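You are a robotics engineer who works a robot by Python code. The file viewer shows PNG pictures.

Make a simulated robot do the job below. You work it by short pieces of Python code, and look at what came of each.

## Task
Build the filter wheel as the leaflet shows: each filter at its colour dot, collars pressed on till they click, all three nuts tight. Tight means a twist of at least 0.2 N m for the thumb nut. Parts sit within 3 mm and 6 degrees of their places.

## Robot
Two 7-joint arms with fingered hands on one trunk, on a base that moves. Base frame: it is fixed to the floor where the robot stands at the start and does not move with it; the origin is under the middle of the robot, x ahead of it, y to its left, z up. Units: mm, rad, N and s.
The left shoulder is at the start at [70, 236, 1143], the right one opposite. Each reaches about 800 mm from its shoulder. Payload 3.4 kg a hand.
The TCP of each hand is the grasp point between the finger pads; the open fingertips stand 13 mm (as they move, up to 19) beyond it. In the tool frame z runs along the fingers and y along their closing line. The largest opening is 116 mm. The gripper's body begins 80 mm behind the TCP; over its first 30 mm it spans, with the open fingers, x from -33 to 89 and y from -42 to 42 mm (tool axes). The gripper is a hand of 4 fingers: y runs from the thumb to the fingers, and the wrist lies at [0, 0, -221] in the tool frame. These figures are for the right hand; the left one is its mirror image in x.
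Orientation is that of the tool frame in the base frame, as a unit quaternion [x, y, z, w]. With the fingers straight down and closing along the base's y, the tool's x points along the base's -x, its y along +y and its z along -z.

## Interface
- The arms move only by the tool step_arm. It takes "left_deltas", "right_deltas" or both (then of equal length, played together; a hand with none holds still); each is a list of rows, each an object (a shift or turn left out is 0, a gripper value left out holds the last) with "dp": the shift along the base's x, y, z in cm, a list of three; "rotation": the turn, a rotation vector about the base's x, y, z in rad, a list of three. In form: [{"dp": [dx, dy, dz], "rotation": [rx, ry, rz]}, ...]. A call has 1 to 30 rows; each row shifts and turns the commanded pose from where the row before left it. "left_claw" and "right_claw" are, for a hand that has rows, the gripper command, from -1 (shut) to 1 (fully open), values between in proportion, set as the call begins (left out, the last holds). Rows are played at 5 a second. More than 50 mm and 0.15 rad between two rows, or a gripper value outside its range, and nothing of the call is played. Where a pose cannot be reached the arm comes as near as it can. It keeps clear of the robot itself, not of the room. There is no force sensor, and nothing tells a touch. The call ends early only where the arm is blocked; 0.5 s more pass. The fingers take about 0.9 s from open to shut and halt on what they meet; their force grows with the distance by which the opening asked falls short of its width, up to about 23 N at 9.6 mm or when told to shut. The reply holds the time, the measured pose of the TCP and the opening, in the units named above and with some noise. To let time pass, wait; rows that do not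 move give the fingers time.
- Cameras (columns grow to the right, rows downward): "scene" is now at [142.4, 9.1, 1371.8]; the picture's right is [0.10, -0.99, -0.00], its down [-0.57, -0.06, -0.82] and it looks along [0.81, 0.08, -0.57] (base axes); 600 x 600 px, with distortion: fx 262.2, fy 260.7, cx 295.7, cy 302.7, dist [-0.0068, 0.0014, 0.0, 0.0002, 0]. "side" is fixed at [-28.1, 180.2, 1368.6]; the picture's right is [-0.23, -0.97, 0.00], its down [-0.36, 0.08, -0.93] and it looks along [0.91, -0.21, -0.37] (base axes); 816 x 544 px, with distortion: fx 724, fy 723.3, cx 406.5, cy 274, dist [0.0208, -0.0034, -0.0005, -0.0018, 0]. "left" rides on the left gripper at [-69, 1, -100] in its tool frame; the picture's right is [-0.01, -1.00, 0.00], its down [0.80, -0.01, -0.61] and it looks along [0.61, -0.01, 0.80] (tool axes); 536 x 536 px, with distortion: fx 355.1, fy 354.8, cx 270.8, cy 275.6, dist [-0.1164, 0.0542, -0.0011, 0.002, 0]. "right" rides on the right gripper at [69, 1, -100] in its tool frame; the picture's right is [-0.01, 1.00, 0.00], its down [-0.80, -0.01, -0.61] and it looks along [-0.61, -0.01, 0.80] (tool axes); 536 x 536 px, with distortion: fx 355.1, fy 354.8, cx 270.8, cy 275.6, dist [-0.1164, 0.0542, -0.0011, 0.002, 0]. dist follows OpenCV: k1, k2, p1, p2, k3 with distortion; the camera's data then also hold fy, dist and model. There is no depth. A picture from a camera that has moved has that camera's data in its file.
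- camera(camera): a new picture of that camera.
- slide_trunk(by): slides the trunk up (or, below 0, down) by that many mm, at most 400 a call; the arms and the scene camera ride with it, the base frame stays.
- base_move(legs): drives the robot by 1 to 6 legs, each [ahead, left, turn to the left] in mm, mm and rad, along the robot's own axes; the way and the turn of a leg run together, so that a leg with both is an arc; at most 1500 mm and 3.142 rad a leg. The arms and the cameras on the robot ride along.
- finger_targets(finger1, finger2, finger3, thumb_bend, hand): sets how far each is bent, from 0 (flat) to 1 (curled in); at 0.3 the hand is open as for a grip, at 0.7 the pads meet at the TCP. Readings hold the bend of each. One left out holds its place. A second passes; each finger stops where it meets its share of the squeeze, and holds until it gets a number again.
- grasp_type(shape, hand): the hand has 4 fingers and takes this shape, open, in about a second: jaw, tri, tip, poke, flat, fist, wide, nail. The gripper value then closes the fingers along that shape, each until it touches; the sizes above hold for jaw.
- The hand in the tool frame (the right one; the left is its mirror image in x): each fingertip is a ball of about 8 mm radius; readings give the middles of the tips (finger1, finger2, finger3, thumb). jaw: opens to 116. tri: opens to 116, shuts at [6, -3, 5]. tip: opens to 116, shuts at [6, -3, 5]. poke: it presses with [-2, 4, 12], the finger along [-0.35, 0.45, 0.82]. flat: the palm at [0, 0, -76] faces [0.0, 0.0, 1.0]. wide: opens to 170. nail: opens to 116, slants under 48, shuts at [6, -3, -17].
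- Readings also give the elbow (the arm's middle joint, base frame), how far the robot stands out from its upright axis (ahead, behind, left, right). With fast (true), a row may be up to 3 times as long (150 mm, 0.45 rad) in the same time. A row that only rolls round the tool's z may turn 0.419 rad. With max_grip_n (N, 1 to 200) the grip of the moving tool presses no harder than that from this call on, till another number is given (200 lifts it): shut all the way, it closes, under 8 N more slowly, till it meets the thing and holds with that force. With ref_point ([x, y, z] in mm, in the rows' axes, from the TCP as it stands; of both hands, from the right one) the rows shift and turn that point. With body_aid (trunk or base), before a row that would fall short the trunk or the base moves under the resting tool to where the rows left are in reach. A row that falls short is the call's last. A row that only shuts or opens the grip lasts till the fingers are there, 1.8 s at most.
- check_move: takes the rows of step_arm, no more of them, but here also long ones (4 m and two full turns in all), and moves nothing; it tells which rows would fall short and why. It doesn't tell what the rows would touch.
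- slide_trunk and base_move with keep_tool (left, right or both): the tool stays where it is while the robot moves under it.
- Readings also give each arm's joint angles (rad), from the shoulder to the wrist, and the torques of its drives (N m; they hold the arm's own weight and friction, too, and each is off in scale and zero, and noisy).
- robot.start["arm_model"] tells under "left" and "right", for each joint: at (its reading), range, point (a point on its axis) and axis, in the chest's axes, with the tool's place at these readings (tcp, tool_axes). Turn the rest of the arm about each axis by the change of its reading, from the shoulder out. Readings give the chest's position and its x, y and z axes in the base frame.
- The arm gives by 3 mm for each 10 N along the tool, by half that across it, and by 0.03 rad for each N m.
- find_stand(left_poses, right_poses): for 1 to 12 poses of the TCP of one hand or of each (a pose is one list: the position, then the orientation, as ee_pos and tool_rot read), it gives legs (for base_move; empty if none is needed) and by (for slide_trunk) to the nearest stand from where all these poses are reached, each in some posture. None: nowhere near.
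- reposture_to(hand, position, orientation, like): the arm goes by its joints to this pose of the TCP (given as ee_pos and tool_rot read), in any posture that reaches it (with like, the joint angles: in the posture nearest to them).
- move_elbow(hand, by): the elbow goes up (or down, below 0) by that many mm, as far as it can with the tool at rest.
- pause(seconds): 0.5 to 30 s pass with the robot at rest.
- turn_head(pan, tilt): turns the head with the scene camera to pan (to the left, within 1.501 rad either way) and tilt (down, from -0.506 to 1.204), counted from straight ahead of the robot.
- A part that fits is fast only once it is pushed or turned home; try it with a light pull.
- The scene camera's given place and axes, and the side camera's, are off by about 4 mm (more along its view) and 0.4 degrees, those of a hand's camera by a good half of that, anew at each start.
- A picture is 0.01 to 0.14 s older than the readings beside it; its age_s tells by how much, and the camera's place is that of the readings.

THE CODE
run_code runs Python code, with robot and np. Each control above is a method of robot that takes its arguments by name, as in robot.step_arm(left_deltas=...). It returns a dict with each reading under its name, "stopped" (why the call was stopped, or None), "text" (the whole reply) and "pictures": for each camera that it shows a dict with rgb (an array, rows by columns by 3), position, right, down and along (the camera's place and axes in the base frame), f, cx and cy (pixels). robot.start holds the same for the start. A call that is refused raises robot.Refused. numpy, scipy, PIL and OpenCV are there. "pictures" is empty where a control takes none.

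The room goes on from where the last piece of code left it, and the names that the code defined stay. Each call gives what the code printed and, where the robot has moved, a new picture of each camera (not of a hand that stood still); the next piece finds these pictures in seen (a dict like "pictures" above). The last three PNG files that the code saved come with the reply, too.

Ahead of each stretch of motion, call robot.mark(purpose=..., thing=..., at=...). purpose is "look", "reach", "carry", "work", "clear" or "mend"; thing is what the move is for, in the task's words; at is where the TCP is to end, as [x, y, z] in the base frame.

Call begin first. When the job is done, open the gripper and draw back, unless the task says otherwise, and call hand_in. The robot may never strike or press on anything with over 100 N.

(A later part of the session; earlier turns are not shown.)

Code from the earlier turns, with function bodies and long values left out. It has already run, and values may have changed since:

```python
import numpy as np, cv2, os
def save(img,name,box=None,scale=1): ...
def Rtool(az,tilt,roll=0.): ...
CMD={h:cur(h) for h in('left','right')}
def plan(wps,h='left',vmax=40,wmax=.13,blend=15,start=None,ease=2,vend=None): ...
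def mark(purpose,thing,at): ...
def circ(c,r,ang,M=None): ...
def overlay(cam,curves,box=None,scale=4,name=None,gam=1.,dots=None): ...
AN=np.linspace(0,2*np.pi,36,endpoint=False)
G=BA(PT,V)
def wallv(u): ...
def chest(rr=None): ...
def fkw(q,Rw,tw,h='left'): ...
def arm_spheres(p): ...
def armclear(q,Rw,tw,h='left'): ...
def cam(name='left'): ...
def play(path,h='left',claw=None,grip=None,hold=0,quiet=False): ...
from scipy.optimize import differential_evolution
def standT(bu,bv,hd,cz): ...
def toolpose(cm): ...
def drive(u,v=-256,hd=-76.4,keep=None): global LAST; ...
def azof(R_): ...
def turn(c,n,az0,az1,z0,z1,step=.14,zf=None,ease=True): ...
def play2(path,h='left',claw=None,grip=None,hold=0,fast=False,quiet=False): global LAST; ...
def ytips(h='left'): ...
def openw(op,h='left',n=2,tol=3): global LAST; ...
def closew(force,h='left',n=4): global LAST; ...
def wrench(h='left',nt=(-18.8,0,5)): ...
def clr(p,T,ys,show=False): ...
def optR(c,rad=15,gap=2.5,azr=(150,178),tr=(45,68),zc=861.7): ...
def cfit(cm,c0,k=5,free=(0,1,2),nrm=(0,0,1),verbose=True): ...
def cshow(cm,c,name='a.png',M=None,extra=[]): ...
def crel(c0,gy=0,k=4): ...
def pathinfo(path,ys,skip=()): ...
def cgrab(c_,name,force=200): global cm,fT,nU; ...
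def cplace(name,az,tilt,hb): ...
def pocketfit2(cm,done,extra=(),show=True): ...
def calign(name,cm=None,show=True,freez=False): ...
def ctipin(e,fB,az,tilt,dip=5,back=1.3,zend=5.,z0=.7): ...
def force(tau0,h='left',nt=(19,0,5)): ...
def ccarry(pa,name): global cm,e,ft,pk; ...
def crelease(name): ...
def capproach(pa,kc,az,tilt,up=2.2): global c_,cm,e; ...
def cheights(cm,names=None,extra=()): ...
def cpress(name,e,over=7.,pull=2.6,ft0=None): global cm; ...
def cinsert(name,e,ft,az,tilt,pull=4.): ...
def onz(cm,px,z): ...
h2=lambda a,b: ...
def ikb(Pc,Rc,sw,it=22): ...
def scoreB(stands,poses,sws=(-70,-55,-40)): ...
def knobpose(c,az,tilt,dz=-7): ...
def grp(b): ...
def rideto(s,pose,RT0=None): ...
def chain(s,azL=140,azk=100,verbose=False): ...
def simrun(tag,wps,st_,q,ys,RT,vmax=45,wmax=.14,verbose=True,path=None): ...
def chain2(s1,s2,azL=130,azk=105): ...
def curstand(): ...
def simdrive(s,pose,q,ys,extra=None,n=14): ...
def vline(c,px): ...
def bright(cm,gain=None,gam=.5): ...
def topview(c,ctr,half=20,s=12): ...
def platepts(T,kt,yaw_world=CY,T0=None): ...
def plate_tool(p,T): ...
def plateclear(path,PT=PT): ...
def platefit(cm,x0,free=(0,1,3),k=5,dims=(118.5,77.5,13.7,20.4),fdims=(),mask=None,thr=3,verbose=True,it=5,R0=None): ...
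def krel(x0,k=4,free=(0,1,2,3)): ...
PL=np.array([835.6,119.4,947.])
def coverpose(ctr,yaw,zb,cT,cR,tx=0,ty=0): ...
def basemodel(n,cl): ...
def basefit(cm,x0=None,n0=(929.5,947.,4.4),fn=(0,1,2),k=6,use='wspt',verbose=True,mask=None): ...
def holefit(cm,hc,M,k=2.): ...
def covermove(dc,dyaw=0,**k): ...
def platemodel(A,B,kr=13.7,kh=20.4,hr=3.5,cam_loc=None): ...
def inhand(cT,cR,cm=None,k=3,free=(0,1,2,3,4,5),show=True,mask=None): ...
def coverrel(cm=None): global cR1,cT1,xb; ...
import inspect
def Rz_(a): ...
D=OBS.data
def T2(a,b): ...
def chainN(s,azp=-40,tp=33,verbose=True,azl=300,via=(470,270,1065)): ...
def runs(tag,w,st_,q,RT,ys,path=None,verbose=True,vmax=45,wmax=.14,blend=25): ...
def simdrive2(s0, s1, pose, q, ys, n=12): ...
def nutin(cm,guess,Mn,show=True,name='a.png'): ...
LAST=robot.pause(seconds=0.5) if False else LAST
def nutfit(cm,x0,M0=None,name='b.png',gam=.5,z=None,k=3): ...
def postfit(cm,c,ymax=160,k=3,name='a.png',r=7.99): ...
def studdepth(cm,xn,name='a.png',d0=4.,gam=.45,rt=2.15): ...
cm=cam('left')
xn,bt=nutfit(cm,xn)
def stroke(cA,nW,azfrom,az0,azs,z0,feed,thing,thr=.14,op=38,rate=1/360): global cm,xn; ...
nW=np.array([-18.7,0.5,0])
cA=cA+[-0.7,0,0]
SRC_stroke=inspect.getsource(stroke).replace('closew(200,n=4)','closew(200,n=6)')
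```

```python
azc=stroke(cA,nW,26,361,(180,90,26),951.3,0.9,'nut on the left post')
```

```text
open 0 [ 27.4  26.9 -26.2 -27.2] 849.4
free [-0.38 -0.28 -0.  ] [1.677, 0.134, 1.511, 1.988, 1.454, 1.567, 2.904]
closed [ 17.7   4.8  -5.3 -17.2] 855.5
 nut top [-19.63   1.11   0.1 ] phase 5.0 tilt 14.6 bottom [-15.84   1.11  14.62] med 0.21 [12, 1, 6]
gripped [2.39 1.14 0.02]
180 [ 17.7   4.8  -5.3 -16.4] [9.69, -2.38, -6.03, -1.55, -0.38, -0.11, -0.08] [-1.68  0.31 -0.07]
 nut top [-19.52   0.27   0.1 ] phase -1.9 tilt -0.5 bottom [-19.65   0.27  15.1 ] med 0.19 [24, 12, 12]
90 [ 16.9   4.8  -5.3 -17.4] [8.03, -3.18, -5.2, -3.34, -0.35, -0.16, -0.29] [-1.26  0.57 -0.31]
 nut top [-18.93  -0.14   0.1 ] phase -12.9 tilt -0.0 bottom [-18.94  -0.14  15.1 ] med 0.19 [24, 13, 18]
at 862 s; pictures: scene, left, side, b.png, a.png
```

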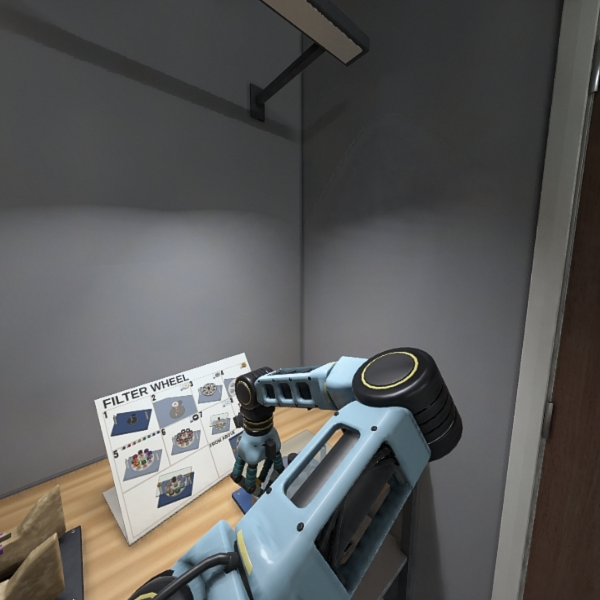

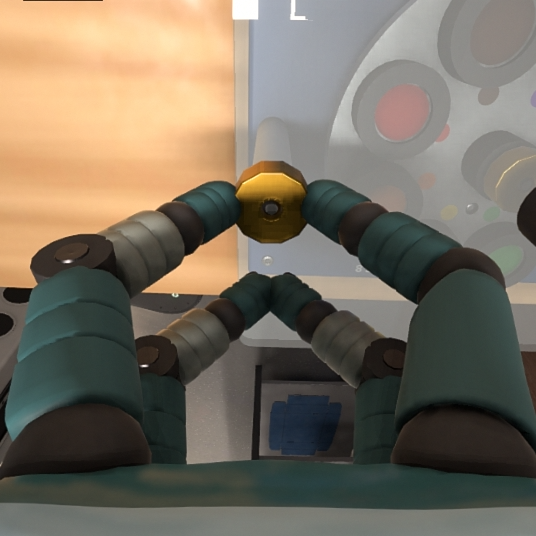

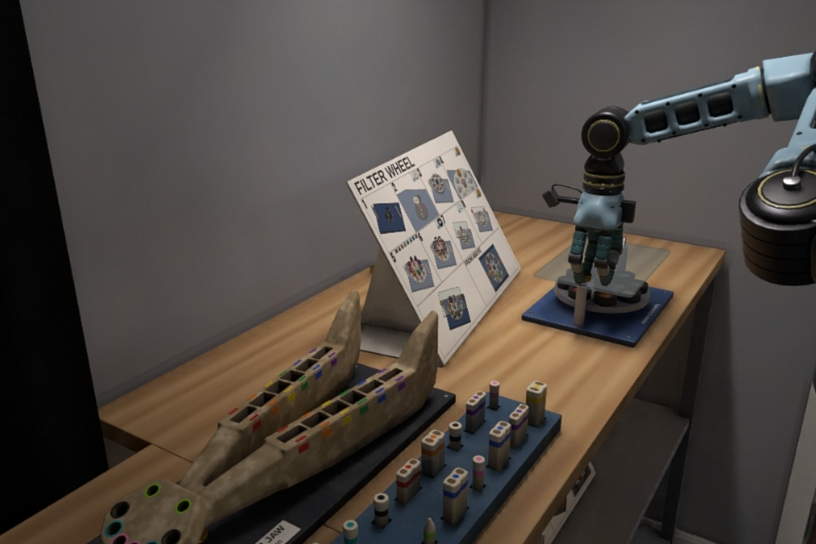

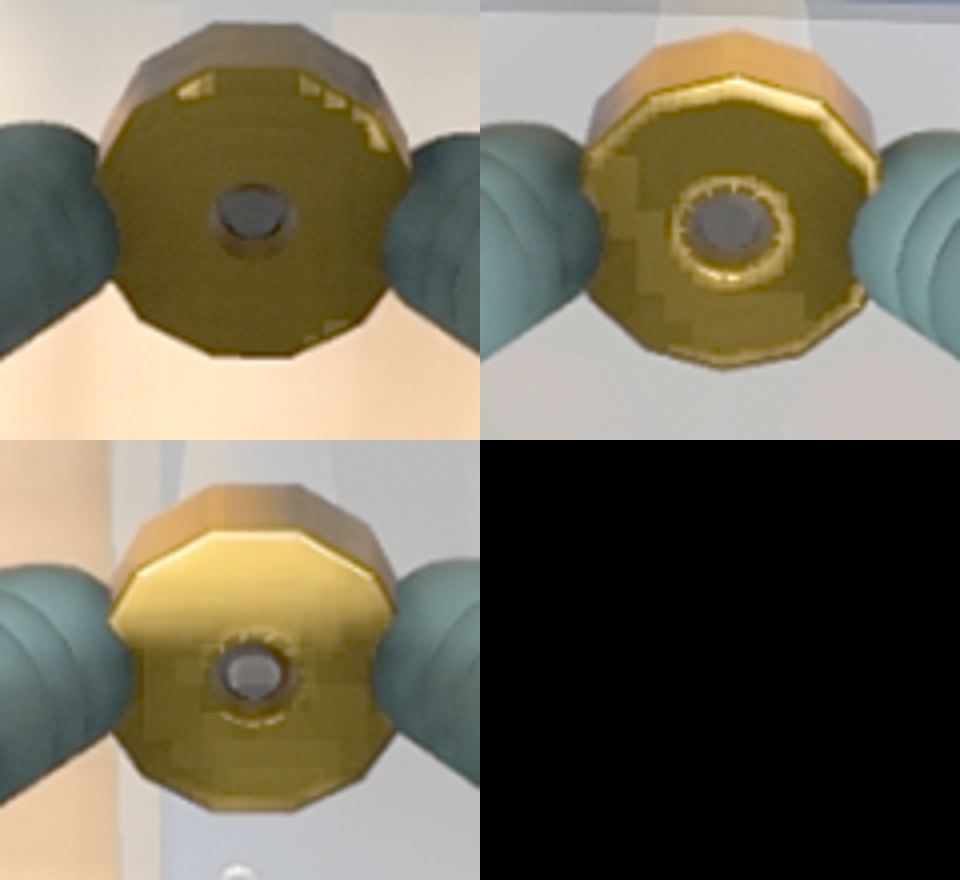

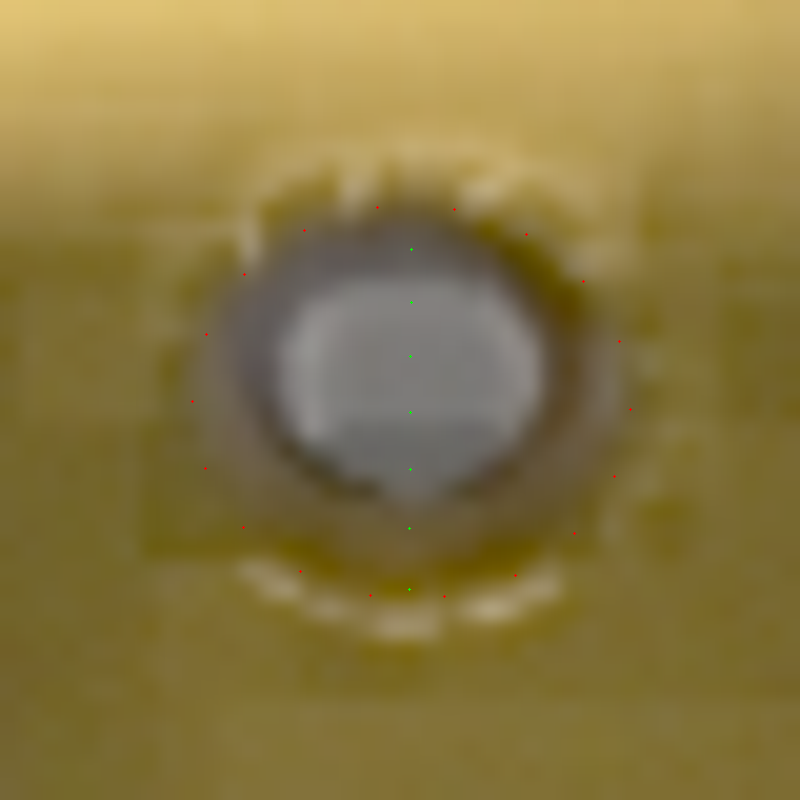

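```python
def snug(cA,nW,az,steps,thing):
    global cm,xn
    Is=[]
    for az1 in steps:
        pth=turn(cA,nW,az,az1,CMD['left'][0][2],CMD['left'][0][2],step=.1,ease=False);pth[0]=CMD['left'];az=az1
        mark('work',thing,pth[-1][0]);play2(pth,quiet=True);w=wrench()
        cm=cam('left');x0=xn.copy();best=None
        for ph in (0,10,20):
            x0[3]=np.radians(ph);x0[4]=0
            import io,contextlib
            b=io.StringIO()
            with contextlib.redirect_stdout(b): x_,_=nutfit(cm,x0,name=None)
            md=float(b.getvalue().split('med')[1].split()[0])
            if best is None or md<best[0]: best=(md,x_)
        xn=best[1];a=azof(toolpose(cm)[1])
        print(az,'q7 tau',LAST['left_joint torques'][6],w,'phase',round(np.degrees(xn[3])%30,1),'world',round((a+np.degrees(xn[3]))%30,1),ytips())
        Is.append(overlay(cm,[],(208,150,328,260),4,gam=.6))
    save(np.hstack(Is),'b.png');return az
print('world phase now',(azof(toolpose(cm)[1])+np.degrees(xn[3]))%30)
azc=snug(cA,nW,azc,(75,60),'nut on the left post')
```

```text
world phase now 17.550941062006743
75 q7 tau -0.41 [ 0.16 -0.08 -0.41] phase 19.7 world 5.5 [ 16.9   4.8  -5.3 -17.1]
60 q7 tau -0.48 [-0.17 -1.48 -0.47] phase 25.9 world 26.7 [ 16.9   4.8  -5.3 -17.1]
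at 864 s; pictures: scene, left, side, b.png
```

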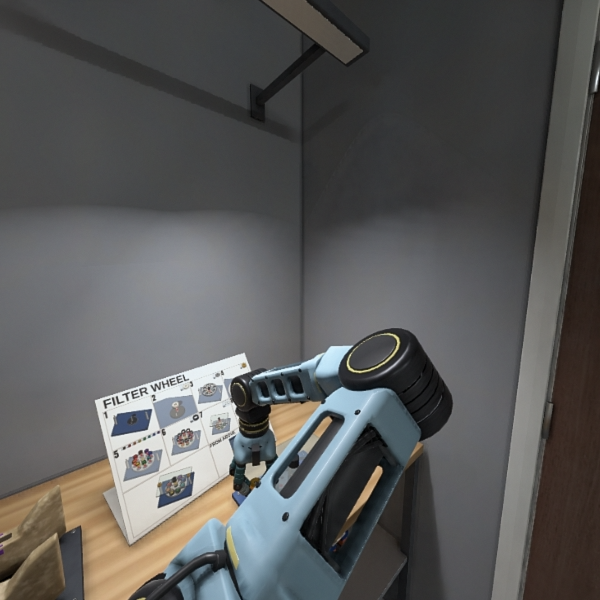

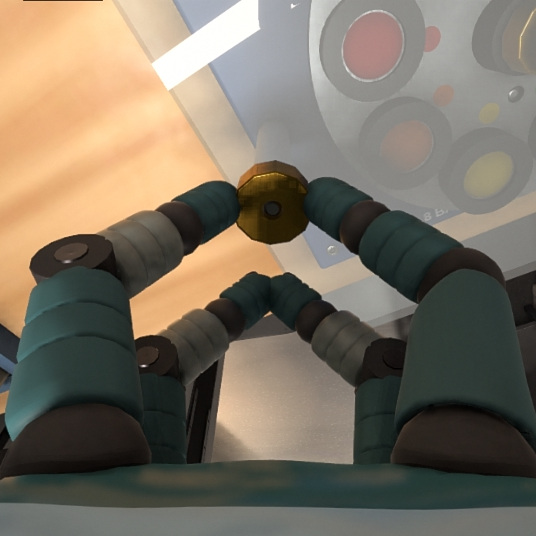

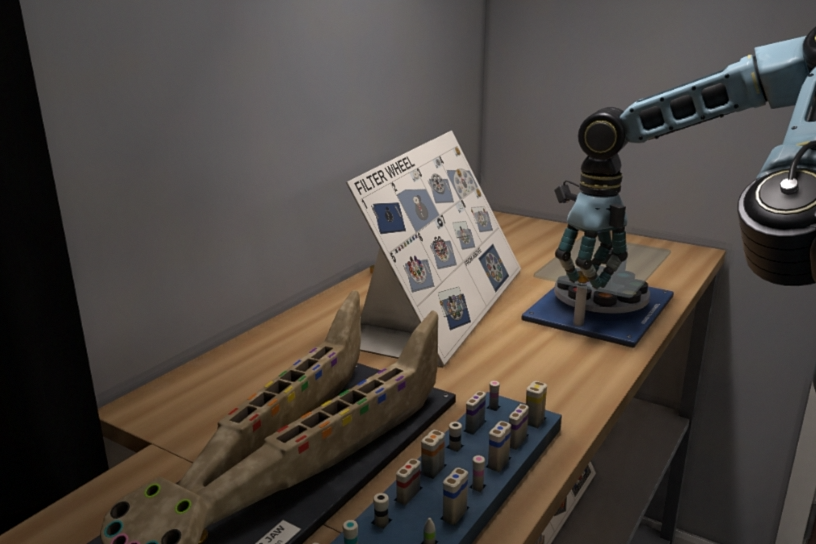

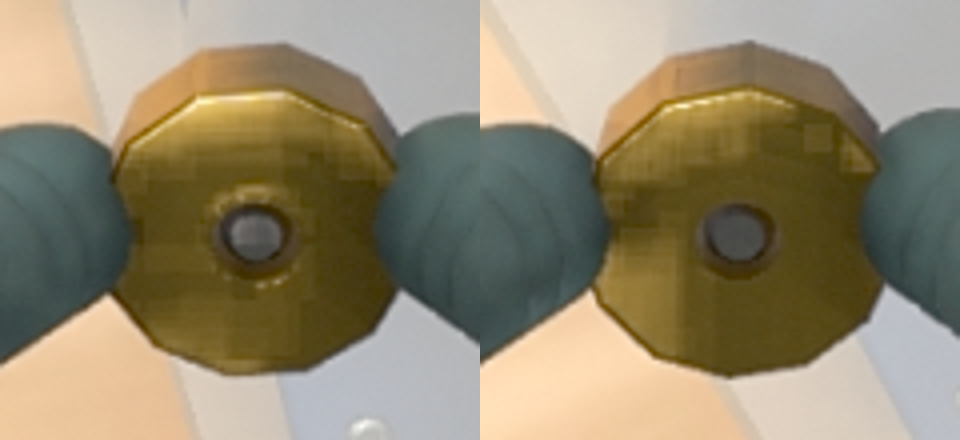

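```python
B2=np.array(G['brass2'],float)
pR_,TR_,ysR=optR(B2,rad=12.4,gap=3,zc=860)
print(pR_.round(1),azof(TR_),ysR)
```

```text
[151.9  57.8   0.   21.3  15.7   7.5]
   obs 6.2 [ 12.  20. -98.] 24.0 [925. 455. 914.]
   obs 6.6 [ 19.  30. -76.] 14.0 [924. 460. 897.]
   obs 10.6 [  -0.   -0. -221.] 46.0 [1015.  406. 1021.]
   wall 6.2 [ 19. -51. -35.] 12.5
   wall 6.2 [-19. -39. -31.] 12.5
   wall 11.6 [ 19. -42. -23.] 10.5
[869.3 541.1 878.7] 151.9233963895078 [np.float64(15.740239666840067), np.float64(21.316294997291614), np.float64(25.483705002708383), np.float64(7.532727217276536)]
at 864 s; pictures: none, as the robot has not moved
```

```python
def optR2(c,rad=12.4,gap=2.8,azr=(120,178),tr=(25,80),rr=(-.01,.01),zc=860):
    D=2*(rad+8+gap)
    def b(x):
        az,t,roll,yn,y1,y4=x;yw=D-yn;T=Rtool(az,t,roll);gy=(yn-yw)/2
        return np.array([c[0],c[1],zc])-T@np.array([19,gy,5.]),T,[y1,yn,yw,y4]
    s=differential_evolution(lambda x:-min(clr(*b(x))),[azr,tr,rr,(9,D/2+3),(7,30),(7,30)],maxiter=40,popsize=12,seed=0,polish=False)
    print(s.x.round(1),-round(s.fun,1));return b(s.x),s.x
for tr in ((20,35),(35,45),(45,52),(52,60),(60,70),(70,80)):
    (p_,T_,y_),x_=optR2(B2,tr=tr);print('   wrist',(p_-221*T_[:,2]).round())
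m=(D[:,0]>900)&(D[:,0]<950)&(D[:,1]>400)&(D[:,2]<1000)
for z in range(850,1000,20):
    mm=m&(D[:,2]>=z)&(D[:,2]<z+20)
    if mm.any(): j=D[mm,1].argmax();print(D[mm][j].round())
```

```text
[152.8  30.6   0.    9.   18.6   7.1] 5.7
   wrist [ 957.  482. 1064.]
[157.7  45.    0.    9.   17.5  15.3] 5.6
   wrist [1006.  472. 1033.]
[157.6  48.6   0.    9.   28.4  13.4] 6.3
   wrist [1015.  467. 1024.]
[152.1  56.    0.   20.2  23.7   7.6] 6.2
   wrist [1030.  455. 1002.]
[152.1  60.    0.   22.3  19.9   7.4] 6.0
   wrist [1040.  452.  989.]
[152.8  70.2  -0.   26.1  22.9   7.9] 4.9
   wrist [1060.  449.  954.]
[923. 471. 859.]
[923. 468. 871.]
[924. 462. 893.]
[925. 455. 914.]
[926. 451. 931.]
[927. 444. 952.]
[928. 438. 973.]
[928. 433. 990.]
at 864 s; pictures: none, as the robot has not moved
```

```python
(pF,TF,ysF),xF=optR2(B2,tr=(55,59),azr=(148,160))
print(pF,ysF)
def bestwp(u,z,tl,ys_,az0=155):
    s=differential_evolution(lambda x:-min(clr(np.array([u,x[0],z]),Rtool(x[1],tl),ys_)),[(480,560),(135,175)],maxiter=15,popsize=8,seed=0,polish=False)
    print('wp',u,z,tl,s.x.round(1),round(-s.fun,1));return np.array([u,s.x[0],z]),Rtool(s.x[1],tl)
WP=[bestwp(u,z,tl,ysF) for u,z,tl in ((1060,985,57),(1010,955,57),(960,935,57),(920,920,57),(890,905,57),(878,892,57))]
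for s in [(890,-265,-76.5,1143),(890,-290,-76.5,1143),(930,-280,-76.5,1143),(850,-280,-76.5,1143),(930,-280,-80,1143),(960,-275,-76.5,1143)]:
    jm,q=scoreB([s],WP+[(pF,TF)],sws=(-85,-70,-55,-40))
    print(s,[[ (round(jm[0,i,k],2),armclear(q[0,i,k],*standT(*s))[0]) for k in range(4)] for i in (0,3,6)])
```

```text
[152.   58.5   0.   21.4  16.2   8. ] 6.2
[869.64 541.22 878.82] [np.float64(16.202254172095984), np.float64(21.35309675021212), np.float64(25.046903249787878), np.float64(7.999740776016035)]
wp 1060 985 57 [485.7 165.5] 46.1
wp 1010 955 57 [504.9 155.8] 37.0
wp 960 935 57 [495.7 174. ] 30.5
wp 920 920 57 [518.1 168.9] 12.8
wp 890 905 57 [537.3 152.5] 9.2
wp 878 892 57 [537.3 153.2] 8.7
(890, -265, -76.5, 1143) [[(np.float64(0.27), 97), (np.float64(0.27), 97), (np.float64(0.27), 97), (np.float64(0.22), 97)], [(np.float64(0.55), 43), (np.float64(0.55), 43), (np.float64(0.41), 41), (np.float64(0.24), 38)], [(np.float64(0.67), -10), (np.float64(0.52), -11), (np.float64(0.38), -13), (np.float64(0.25), -16)]]
(890, -290, -76.5, 1143) [[(np.float64(-1.0), 105), (np.float64(-1.0), 105), (np.float64(-1.0), 105), (np.float64(-1.0), 105)], [(np.float64(0.23), 33), (np.float64(0.23), 33), (np.float64(0.23), 32), (np.float64(0.14), 30)], [(np.float64(0.66), -14), (np.float64(0.5), -15), (np.float64(0.36), -16), (np.float64(0.21), -19)]]
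(930, -280, -76.5, 1143) [[(np.float64(0.42), 97), (np.float64(0.42), 97), (np.float64(0.42), 97), (np.float64(0.27), 97)], [(np.float64(0.54), 49), (np.float64(0.54), 48), (np.float64(0.42), 46), (np.float64(0.26), 43)], [(np.float64(0.64), -7), (np.float64(0.51), -8), (np.float64(0.39), -10), (np.float64(0.27), -13)]]
(850, -280, -76.5, 1143) [[(np.float64(-1.0), 114), (np.float64(-1.0), 114), (np.float64(-1.0), 114), (np.float64(-1.0), 114)], [(np.float64(0.05), 18), (np.float64(0.05), 18), (np.float64(0.05), 18), (np.float64(0.05), 17)], [(np.float64(0.67), -19), (np.float64(0.51), -19), (np.float64(0.35), -21), (np.float64(0.19), -23)]]
(930, -280, -80, 1143) [[(np.float64(0.51), 97), (np.float64(0.51), 97), (np.float64(0.5), 97), (np.float64(0.31), 97)], [(np.float64(0.58), 51), (np.float64(0.58), 51), (np.float64(0.44), 49), (np.float64(0.3), 46)], [(np.float64(0.62), -5), (np.float64(0.51), -6), (np.float64(0.4), -8), (np.float64(0.3), -12)]]
(960, -275, -76.5, 1143) [[(np.float64(0.64), 97), (np.float64(0.64), 97), (np.float64(0.5), 97), (np.float64(0.32), 97)], [(np.float64(0.67), 55), (np.float64(0.6), 54), (np.float64(0.45), 53), (np.float64(0.31), 50)], [(np.float64(0.61), -2), (np.float64(0.51), -3), (np.float64(0.4), -6), (np.float64(0.31), -9)]]
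at 864 s; pictures: none, as the robot has not moved
```

```python
def poseR(c,az,t,yn,y1=10,y4=7.5,gap=2.8,zc=860,rad=12.4,gx=19):
    Dd=2*(rad+8+gap);yw=Dd-yn;T=Rtool(az,t);gy=(yn-yw)/2
    return np.array([c[0],c[1],zc])-T@np.array([gx,gy,5.]),T,[y1,yn,yw,y4]
tab=[]
for az in (152,155,158,161,164):
    for t in (50,55,60,65,70,75):
        b=max(((min(clr(*poseR(B2,az,t,yn))),yn) for yn in (9,12,15,18,21,24,26)))
        tab.append((az,t,b[1],b[0]))
stands=[(u,v,hd,cz) for u,v,hd in ((900,-270,-76.5),(950,-270,-76.5),(1000,-270,-76.5),(1000,-300,-84)) for cz in (1143,)]
jm,q=scoreB(stands,[poseR(B2,a,t,yn)[:2] for a,t,yn,_ in tab],sws=(-70,))
for i,(a,t,yn,c) in enumerate(tab):
    print(a,t,yn,'hand %.1f'%c,[(float(jm[k,i,0].round(2)),armclear(q[k,i,0],*standT(*s))[0]) for k,s in enumerate(stands)])
```

```text
152 50 21 hand 3.0 [(0.57, -26), (0.57, -20), (0.51, -15), (0.52, -18)]
152 55 21 hand 5.1 [(0.54, -16), (0.54, -10), (0.47, -5), (0.48, -7)]
152 60 21 hand 4.9 [(0.51, -8), (0.51, -1), (0.46, 4), (0.43, 2)]
152 65 26 hand 4.7 [(0.47, 2), (0.47, 8), (0.46, 14), (0.37, 12)]
152 70 26 hand 3.8 [(0.44, 7), (0.43, 15), (0.41, 21), (0.31, 19)]
152 75 26 hand 2.3 [(0.4, 11), (0.39, 21), (0.37, 27), (0.25, 24)]
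155 50 15 hand 4.7 [(0.57, -25), (0.57, -19), (0.55, -14), (0.52, -17)]
155 55 15 hand 5.5 [(0.54, -15), (0.54, -9), (0.52, -3), (0.47, -6)]
155 60 18 hand 4.7 [(0.51, -5), (0.5, 2), (0.5, 7), (0.42, 5)]
155 65 21 hand 4.5 [(0.47, 4), (0.46, 11), (0.46, 17), (0.36, 14)]
155 70 24 hand 3.7 [(0.43, 9), (0.42, 19), (0.41, 26), (0.29, 23)]
155 75 26 hand 3.3 [(0.39, 14), (0.38, 24), (0.36, 33), (0.22, 28)]
158 50 9 hand 5.8 [(0.57, -24), (0.57, -17), (0.57, -12), (0.51, -15)]
158 55 12 hand 5.0 [(0.54, -12), (0.54, -6), (0.54, 0), (0.46, -3)]
158 60 15 hand 3.7 [(0.5, -2), (0.5, 5), (0.49, 11), (0.4, 8)]
158 65 18 hand 3.0 [(0.47, 5), (0.46, 15), (0.45, 21), (0.34, 18)]
158 70 18 hand 3.5 [(0.43, 10), (0.42, 20), (0.41, 28), (0.27, 25)]
158 75 21 hand 2.0 [(0.39, 13), (0.38, 26), (0.36, 34), (0.19, 29)]
161 50 9 hand 3.9 [(0.56, -19), (0.57, -13), (0.57, -8), (0.49, -11)]
161 55 9 hand 4.5 [(0.53, -9), (0.53, -3), (0.53, 3), (0.44, 0)]
161 60 12 hand 3.1 [(0.5, -1), (0.5, 8), (0.49, 14), (0.38, 11)]
161 65 12 hand 3.3 [(0.46, 6), (0.46, 16), (0.45, 23), (0.32, 20)]
161 70 15 hand 2.1 [(0.42, 11), (0.41, 22), (0.4, 31), (0.24, 26)]
161 75 18 hand 1.1 [(0.38, 12), (0.37, 27), (0.35, 37), (0.14, 30)]
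164 50 9 hand 1.6 [(0.56, -18), (0.56, -9), (0.56, -3), (0.45, -7)]
164 55 9 hand 2.2 [(0.53, -8), (0.53, 1), (0.52, 8), (0.41, 4)]
164 60 9 hand 2.7 [(0.49, 0), (0.49, 10), (0.48, 18), (0.35, 13)]
164 65 9 hand 3.2 [(0.46, 7), (0.45, 17), (0.44, 26), (0.29, 20)]
164 70 12 hand 1.4 [(0.41, 10), (0.41, 24), (0.39, 33), (0.2, 27)]
164 75 12 hand 0.2 [(0.37, 12), (0.36, 27), (0.34, 39), (0.1, 29)]
at 864 s; pictures: none, as the robot has not moved
```

```python
(pF,TF,ysF),xF=optR2(B2,tr=(63,65),azr=(153,157));clr(pF,TF,ysF,True)
ysF=[12.,float(ysF[1]),float(ysF[2]),7.5];print(pF,ysF,clr(pF,TF,ysF))
WP=[bestwp(u,z,tl,ysF) for u,z,tl in ((1060,985,62),(1005,955,62),(960,940,62),(920,925,62),(890,908,63),(877,893,64))]
for u,v,z,a in ((1060,490,985,162),(1005,505,955,160),(960,515,940,160),(920,528,925,158),(890,536,908,156),(877,539,893,155)):
    print(u,np.round(clr(np.array([u,v,z]),Rtool(a,63),ysF),1))
```

```text
[153.   63.   -0.   22.8  15.5   7.5] 5.3
   obs 5.3 [ 19.  30. -76.] 14.0 [924. 462. 893.]
   obs 8.4 [ 12.  20. -98.] 24.0 [925. 458. 905.]
   obs 9.8 [ 19.  40. -55.] 12.5 [920. 463. 884.]
   wall 5.3 [ 19. -50. -35.] 12.5
   wall 6.2 [-19. -39. -31.] 12.5
   wall 11.0 [ 19. -41. -23.] 10.5
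[871.62 541.76 879.2 ] [12.0, 22.82694110994692, 23.57305889005308, 7.5] (np.float64(5.320146360206497), np.float64(5.3201972482497695))
wp 1060 985 62 [480.1 168.9] 49.8
wp 1005 955 62 [495.1 163.5] 40.2
wp 960 940 62 [494.7 174.9] 31.5
wp 920 925 62 [541.7 141.4] 12.7
wp 890 908 63 [541.1 148.7] 9.3
wp 877 893 64 [539.2 153.4] 7.5
1060 [50.1 46. ]
1005 [44.6 33.6]
960 [34.4 24.1]
920 [ 6.4 13.5]
890 [8.  7.9]
877 [8.1 6. ]
at 864 s; pictures: none, as the robot has not moved
```

```python
SC=(950,-272,-76.5,1143);RTC=standT(*SC)
def totclr(poses,ys_):
    jm,q=scoreB([SC],poses,sws=(-72,))
    return [(round(min(clr(p_,T_,ys_)),1),armclear(q[0,i,0],*RTC)[0],round(jm[0,i,0],2)) for i,(p_,T_) in enumerate(poses)]
for u in (960,935,915,900,888,878):
    cand=[(np.array([u,v,z],float),Rtool(a,63)) for z in (895,910,925,940,955) for a in (150,154,158,162,166) for v in range(505,546,3)]
    hc=np.array([min(clr(p_,T_,ysF)) for p_,T_ in cand]);out=[]
    for z in (895,910,925,940,955):
        idx=[i for i,c in enumerate(cand) if c[0][2]==z];i=max(idx,key=lambda i:hc[i]);out.append(i)
    tc=totclr([cand[i] for i in out],ysF)
    print(u,[(int(cand[i][0][2]),int(cand[i][0][1]),round(azof(cand[i][1])),float(t[0]),t[1]) for i,t in zip(out,tc)])
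print(totclr([(pF,TF)],ysF))
```

```text
960 [(895, 508, 162, 29.0, 91), (910, 508, 162, 29.3, 91), (925, 505, 162, 29.5, 91), (940, 511, 158, 30.0, 85), (955, 511, 162, 26.3, 88)]
935 [(895, 526, 158, 15.4, 66), (910, 520, 162, 17.0, 71), (925, 517, 162, 17.9, 71), (940, 514, 166, 20.0, 72), (955, 511, 166, 21.5, 74)]
915 [(895, 526, 166, 5.9, 54), (910, 541, 150, 8.0, 34), (925, 538, 150, 9.2, 31), (940, 538, 150, 11.3, 29), (955, 535, 150, 14.3, 28)]
900 [(895, 541, 150, 6.7, 24), (910, 541, 150, 8.5, 21), (925, 538, 150, 11.5, 17), (940, 535, 150, 12.9, 14), (955, 532, 154, 13.7, 22)]
888 [(895, 541, 150, 6.4, 13), (910, 541, 150, 8.6, 12), (925, 535, 154, 10.7, 16), (940, 532, 154, 11.9, 12), (955, 529, 158, 12.9, 19)]
878 [(895, 538, 154, 7.3, 12), (910, 535, 154, 8.7, 10), (925, 532, 158, 10.1, 16), (940, 529, 158, 12.6, 13), (955, 523, 162, 13.2, 17)]
[(np.float64(5.3), 5, np.float64(0.5))]
at 864 s; pictures: none, as the robot has not moved
```

```python
pF,TF,ysF=poseR(B2,155,64.5,20.5,y1=10,y4=7.5);print(pF,ysF,totclr([(pF,TF)],ysF))
ENT=[(np.array([1075,470,1010.]),Rtool(163,60)),(np.array([1005,497,968.]),Rtool(163,63)),(np.array([950,512,957.]),Rtool(162,64)),(np.array([915,529,950.]),Rtool(155,64)),(np.array([890,532,938.]),Rtool(156,64)),(np.array([878,536,910.]),Rtool(156,64.5)),(pF,TF)]
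print(totclr(ENT,ysF))
p0,T0=CMD['left'];q0=np.array(LAST['left_joint angles'])
for e1,a1_,t1 in (((880,60,1040.),115,30),((900,40,1050.),120,35),((860,60,1050.),110,30)):
    w1=[(p0+[0,0,35],T0),(np.array(e1),Rtool(a1_,t1))]
    pa,q=runs('lift',w1,CMD['left'],q0,chest(),[27]*4,verbose=False)
    pe=simdrive2(curstand(),SC,pa[-1],q,ysF)
    pa2,q=runs('entry',[(np.array([1085,390,1035.]),Rtool(158,52))]+ENT,pe,q,RTC,ysF,vmax=30,blend=12)
```

```text
[871.04 539.3  879.3 ] [10, 20.5, 25.9, 7.5] [(np.float64(4.5), 10, np.float64(0.48))]
[(np.float64(54.0), 81, np.float64(0.63)), (np.float64(36.7), 98, np.float64(0.67)), (np.float64(24.2), 83, np.float64(0.65)), (np.float64(10.1), 40, np.float64(0.65)), (np.float64(10.7), 21, np.float64(0.62)), (np.float64(6.9), 17, np.float64(0.56)), (np.float64(4.5), 10, np.float64(0.48))]
lift n 12 jm 0.03(q2) e0.1 arm 179 hand 16 [ 1.56 -0.37  1.28  1.96  1.13  1.43 -0.9 ] sw -99 
  leg [496.9  116.53   0.53] end [1095.  316. 1040.] 146 [(100, 239), (104, 239), (106, 239), (89, 239), (81, 239), (84, 239), (86, 239), (94, 218), (111, 183), (115, 149), (100, 116), (89, 85)]
entry n 19 jm 0.03(q2) e0.3 arm 7 hand 4 [ 0.93  0.44  1.62  1.14  1.16  0.93 -0.33] sw -120 [89, 84, 72, 61, 50, 42, 43, 52, 41, 30, 34, 31, 24, 21, 9, 11, 7, 5, 4]
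lift n 13 jm 0.03(q2) e1.8 arm 179 hand 16 [ 1.43 -0.37  1.15  1.85  1.11  1.57 -0.73] sw -108 
  leg [496.9  116.53   0.53] end [1123.  309. 1050.] 151 [(126, 208), (124, 208), (102, 208), (86, 208), (80, 208), (82, 208), (82, 207), (94, 183), (113, 161), (134, 141), (126, 117), (117, 86)]
entry n 18 jm 0.03(q2) e0.4 arm 6 hand 4 [ 0.88  0.44  1.57  1.14  1.25  0.97 -0.35] sw -126 [117, 108, 88, 67, 48, 41, 47, 50, 33, 30, 36, 24, 22, 9, 11, 7, 5, 4]
lift n 11 jm 0.03(q2) e0.2 arm 179 hand 16 [ 1.47 -0.37  1.15  2.07  1.22  1.49 -1.09] sw -105 
  leg [496.9  116.53   0.53] end [1078.  305. 1050.] 141 [(106, 217), (103, 217), (106, 217), (109, 217), (97, 217), (95, 217), (101, 217), (103, 217), (114, 183), (122, 149), (105, 117), (90, 86)]
entry n 19 jm 0.03(q2) e0.3 arm 5 hand 4 [ 0.85  0.44  1.55  1.14  1.28  0.99 -0.35] sw -128 [90, 84, 71, 60, 52, 44, 42, 51, 44, 31, 32, 33, 24, 21, 9, 11, 7, 5, 4]
at 864 s; pictures: none, as the robot has not moved
```

```python
for e1,a1_,t1 in (((909,130,1035.),127,50),((925,135,1035.),127,50),((930,150,1030.),128,45),((935,160,1030.),130,55)):
    w1=[(p0+[0,0,35],T0),(np.array([870,150,1025.]),Rtool(90,15)),(np.array(e1),Rtool(a1_,t1))]
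    pa,q=runs('lift',w1,CMD['left'],q0,chest(),[27]*4,verbose=False)
    pe=simdrive2(curstand(),SC,pa[-1],q,ysF)
    pa2,q=runs('entry',ENT,pe,q,RTC,ysF,vmax=30,blend=12)
```

```text
lift n 15 jm 0.23(q2) e0.2 arm 179 hand 16 [ 1.49 -0.15  1.37  1.56  0.87  1.36 -0.45] sw -101 
  leg [496.9  116.53   0.53] end [1085.  391. 1035.] 158 [(83, 215), (97, 204), (100, 196), (107, 193), (101, 195), (102, 194), (100, 179), (83, 160), (72, 141), (58, 125), (50, 110), (48, 91)]
entry n 15 jm 0.25(q2) e0.3 arm 9 hand 4 [ 1.03  0.45  1.7   1.14  1.    0.86 -0.28] sw -112 [48, 44, 41, 49, 48, 32, 31, 34, 24, 22, 9, 11, 7, 5, 4]
lift n 15 jm 0.25(q2) e0.2 arm 179 hand 16 [ 1.49 -0.1   1.37  1.47  0.87  1.39 -0.41] sw -101 
  leg [496.9  116.53   0.53] end [1096.  403. 1035.] 158 [(94, 212), (93, 202), (99, 196), (100, 195), (97, 195), (103, 186), (96, 165), (83, 146), (69, 128), (59, 112), (55, 98), (56, 85)]
entry n 15 jm 0.30(q2) e0.3 arm 9 hand 4 [ 1.03  0.45  1.7   1.14  1.    0.86 -0.28] sw -112 [56, 52, 49, 53, 43, 31, 33, 32, 24, 21, 9, 11, 7, 5, 4]
lift n 14 jm 0.31(q2) e0.2 arm 179 hand 16 [ 1.54 -0.02  1.4   1.4   0.91  1.4  -0.42] sw -98 
  leg [496.9  116.53   0.53] end [1093.  418. 1030.] 159 [(96, 210), (98, 202), (106, 199), (102, 200), (102, 197), (99, 193), (83, 174), (68, 156), (54, 139), (46, 124), (44, 111), (51, 99)]
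entry n 15 jm 0.38(q2) e0.2 arm 9 hand 4 [ 1.03  0.45  1.7   1.14  1.    0.86 -0.28] sw -112 [51, 49, 50, 51, 36, 29, 36, 28, 24, 19, 9, 10, 7, 5, 4]
lift n 15 jm 0.30(q2) e0.2 arm 179 hand 16 [ 1.44  0.02  1.36  1.28  0.84  1.44 -0.3 ] sw -104 
  leg [496.9  116.53   0.53] end [1092.  430. 1030.] 161 [(92, 184), (96, 177), (95, 176), (97, 176), (100, 174), (87, 167), (71, 148), (61, 130), (50, 114), (45, 99), (44, 86), (53, 75)]
entry n 14 jm 0.43(q2) e0.3 arm 9 hand 4 [ 1.02  0.45  1.7   1.14  1.01  0.86 -0.28] sw -112 [53, 52, 54, 44, 31, 32, 32, 24, 21, 9, 11, 7, 5, 4]
at 864 s; pictures: none, as the robot has not moved
```

```python
mark('clear','nut on the left post',(930,150,1030))
openw(38)
p0,T0=CMD['left']
w1=[(p0+[0,0,35],T0),(np.array([875,145,1022.]),Rtool(90,14)),(np.array([930,150,1030.]),Rtool(128,45))]
pa=plan(w1,vmax=45,wmax=.14,blend=15);print([(round(a[2]),round(azof(b))) for a,b in pa[:5]])
play(pa)
print(armclear(np.array(LAST['left_joint angles']),*chest()))
pe=simdrive2(curstand(),SC,CMD['left'],np.array(LAST['left_joint angles']),[27]*4)
cd=cam('side');uv=cd.proj(np.r_[PL[:2],945])[0];overlay(cd,[],(uv[0]-60,uv[1]-45,uv[0]+100,uv[1]+65),6,'a.png',gam=.7);
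```

```text
open 0 [ 26.9  27.8 -26.9 -27.4] 865.2
[(951, 60), (967, 60), (989, 63), (998, 70), (1006, 77)]
t=868.2 tcp [ 929.9  150.2 1030.9] err [-0.1  0.2  0.9] [-1.  1.  2.] open 38.9 q [ 1.54 -0.02  1.4   1.41  0.91  1.4  -0.42] elb [ 860. -225. 1140.] cz 1142.4
(208, array([[ 572.03, -229.74, 1142.53],
       [ 591.45, -165.72, 1142.51],
       [ 669.46, -191.12, 1140.29],
       [ 860.32, -223.69, 1140.06],
       [ 930.4 , -152.04, 1154.44],
       [1025.32,   28.06, 1188.37],
       [1001.29,   58.66, 1149.5 ]]))
  leg [496.9  116.53   0.53] end [1093.  418. 1030.] 159 [(92, 209), (98, 202), (106, 198), (102, 199), (102, 197), (94, 194), (75, 174), (60, 156), (50, 140), (49, 125), (45, 112), (45, 99)]
at 868 s; pictures: scene, left, side, a.png
```

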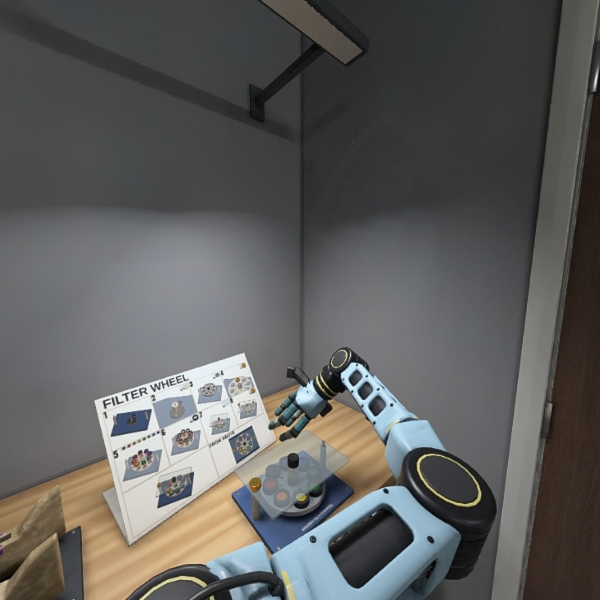

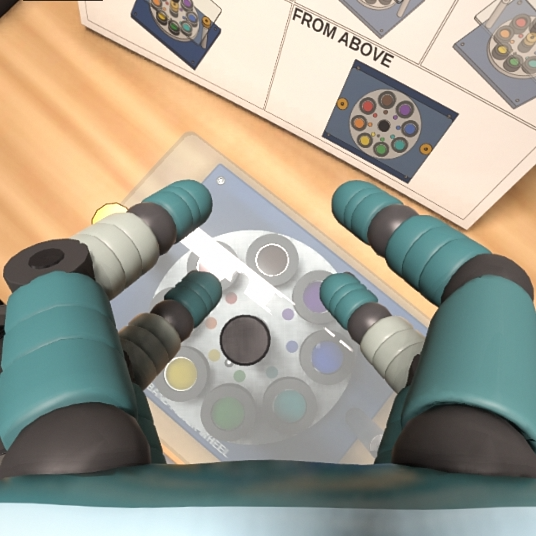

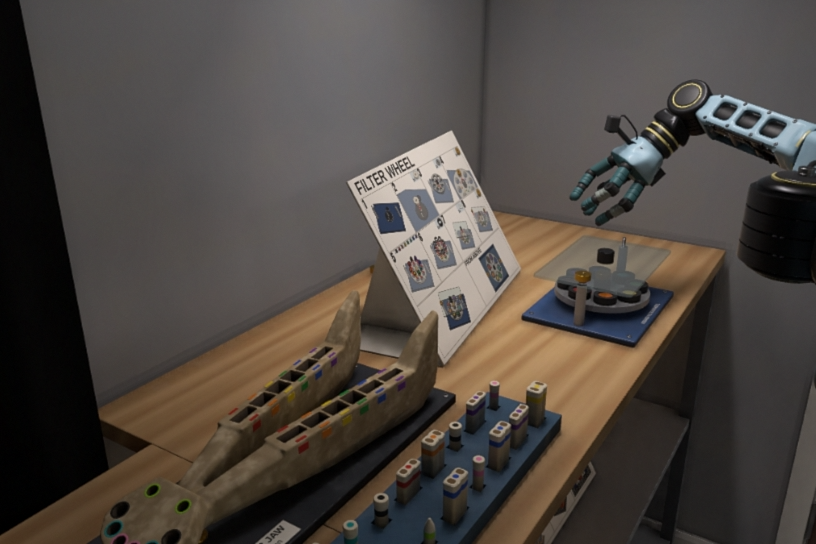

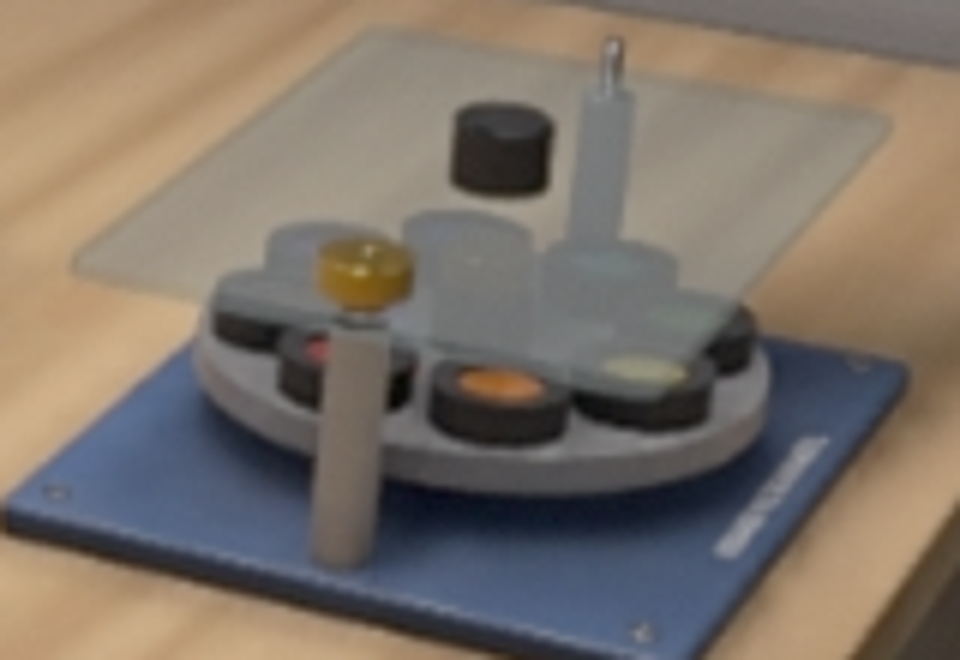

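```python
mark('reach','nut for the right post',pF)
drive(*SC[:3])
print(curstand(),CMD['left'][0].round(1),azof(CMD['left'][1]))
pa2,q=runs('entry',ENT,CMD['left'],np.array(LAST['left_joint angles']),chest(),ysF,vmax=30,blend=12)
print(armclear(q,*chest()))
```

```text
stopped None | clock 871.9 | base uv [ 954.09 -278.07] hd -76.7 | chest z 1142.1 out [489.0, 263.0, 685.0, 557.0]
left tcp [1099.75  416.21 1030.3 ] x [ 0.66 -0.26 -0.71] z [-0.66  0.26 -0.71] open 38.9 q [1.545, -0.023, 1.398, 1.41, 0.913, 1.4, -0.422] elbow [1228.   60. 1141.]
(np.float64(954.0909759079532), np.float64(-278.0666641131397), np.float64(-76.69915762976069), 1142.1) [1099.7  416.2 1030.3] 158.01481411240286
entry n 15 jm 0.38(q2) e0.2 arm 7 hand 4 [ 1.02  0.46  1.71  1.14  1.01  0.85 -0.29] sw -112 [58, 55, 53, 53, 38, 29, 35, 29, 24, 20, 9, 10, 7, 5, 4]
(7, array([[ 981.55,  -93.58, 1142.21],
       [ 966.  ,  -28.52, 1142.21],
       [1018.4 ,   21.73, 1103.92],
       [1122.29,  160.6 , 1017.84],
       [1115.71,  259.1 ,  995.32],
       [1050.09,  453.84,  976.16],
       [1005.1 ,  474.79,  952.45]]))
at 872 s; pictures: scene, right, left, side
```

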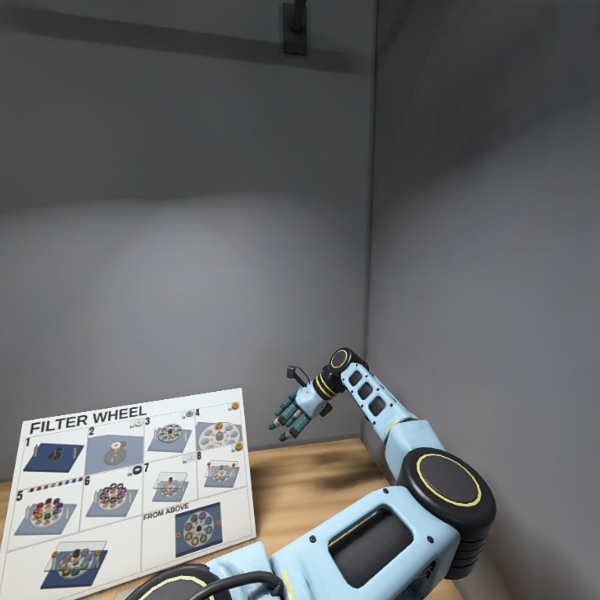

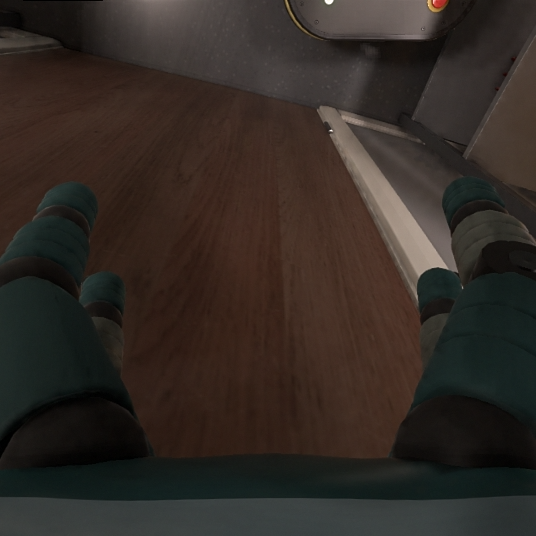

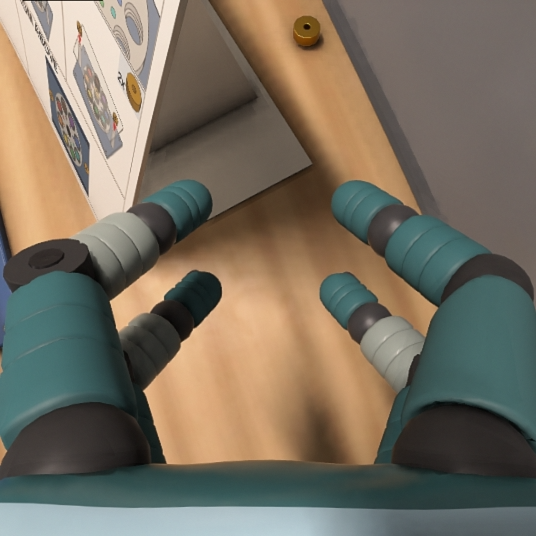

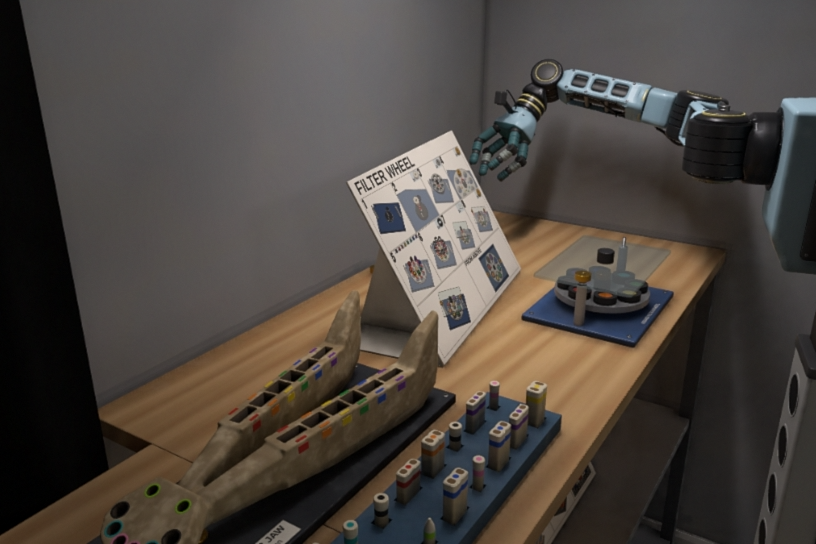

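```python
cm=cam('left');m=(D[:,0]>900)&(D[:,0]<1040)&(D[:,1]>250)
wl=np.array([[u,wallv(u),849.2] for u in range(800,1100,6)])
overlay(cm,[D[m&(D[:,0]<950)&(D[:,2]<1000)][::2],circ(B2,12.4,AN),wl],(130,0,430,230),4,'a.png',gam=.8)
print(cm.onz((306.5,26.5),864.3))
def elbowclr(q,RT):
    t,R_,p_,a=fkw(q,*RT,'left');ax=a[3];c=p_[3]
    # cover, knob and stud as points
    Pc=np.array([[940.5+x,117.3+y,936] for x in np.linspace(-118,118,25) for y in np.linspace(-80,80,17)]+[[1045.8,115.4,949],[940.5,117.3,956]])
    d=Pc-c;h=d@ax;r=np.linalg.norm(d-h[:,None]*ax,axis=1);dd=np.hypot(np.maximum(np.abs(h)-75,0),np.maximum(r-58,0))
    S=arm_spheres(p_);d2=(np.linalg.norm(Pc[:,None]-S[None,:,:3],axis=2)-S[None,:,3]).min()
    return round(dd.min()),round(d2),ax.round(2),c.round()
print(elbowclr(q,chest()))
for sw in (-100,-85,-70):
    jm,qq=scoreB([curstand()],[CMD['left']],sws=(sw,));print(sw,jm,armclear(qq[0,0,0],*chest())[1][3].round())
    pa2,q=runs('entry',ENT,CMD['left'],qq[0,0,0],chest(),ysF,vmax=30,blend=12,verbose=False);print(elbowclr(q,chest()))
```

```text
[874.97 541.25 864.3 ]
(16, 41, array([0.42, 0.23, 0.88]), array([1122.,  161., 1018.]))
-100 [[[0.4]]] [1225.   62. 1134.]
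entry n 15 jm 0.40(q2) e0.2 arm 6 hand 4 [ 0.99  0.48  1.69  1.1   1.04  0.87 -0.28] sw -114 
(11, 35, array([0.46, 0.22, 0.86]), array([1115.,  164., 1014.]))
-85 [[[0.38]]] [1225.   58. 1176.]
entry n 15 jm 0.38(q2) e0.2 arm 8 hand 4 [ 1.15  0.51  1.83  1.1   0.75  0.78 -0.17] sw -100 
(35, 61, array([0.22, 0.28, 0.93]), array([1126.,  172., 1043.]))
-70 [[[0.4]]] [1215.   60. 1217.]
entry n 15 jm 0.40(q2) e0.2 arm 9 hand 4 [ 1.29  0.55  1.96  1.1   0.44  0.71 -0.03] sw -87 
(58, 83, array([-0.01,  0.33,  0.94]), array([1129.,  181., 1071.]))
at 872 s; pictures: a.png
```

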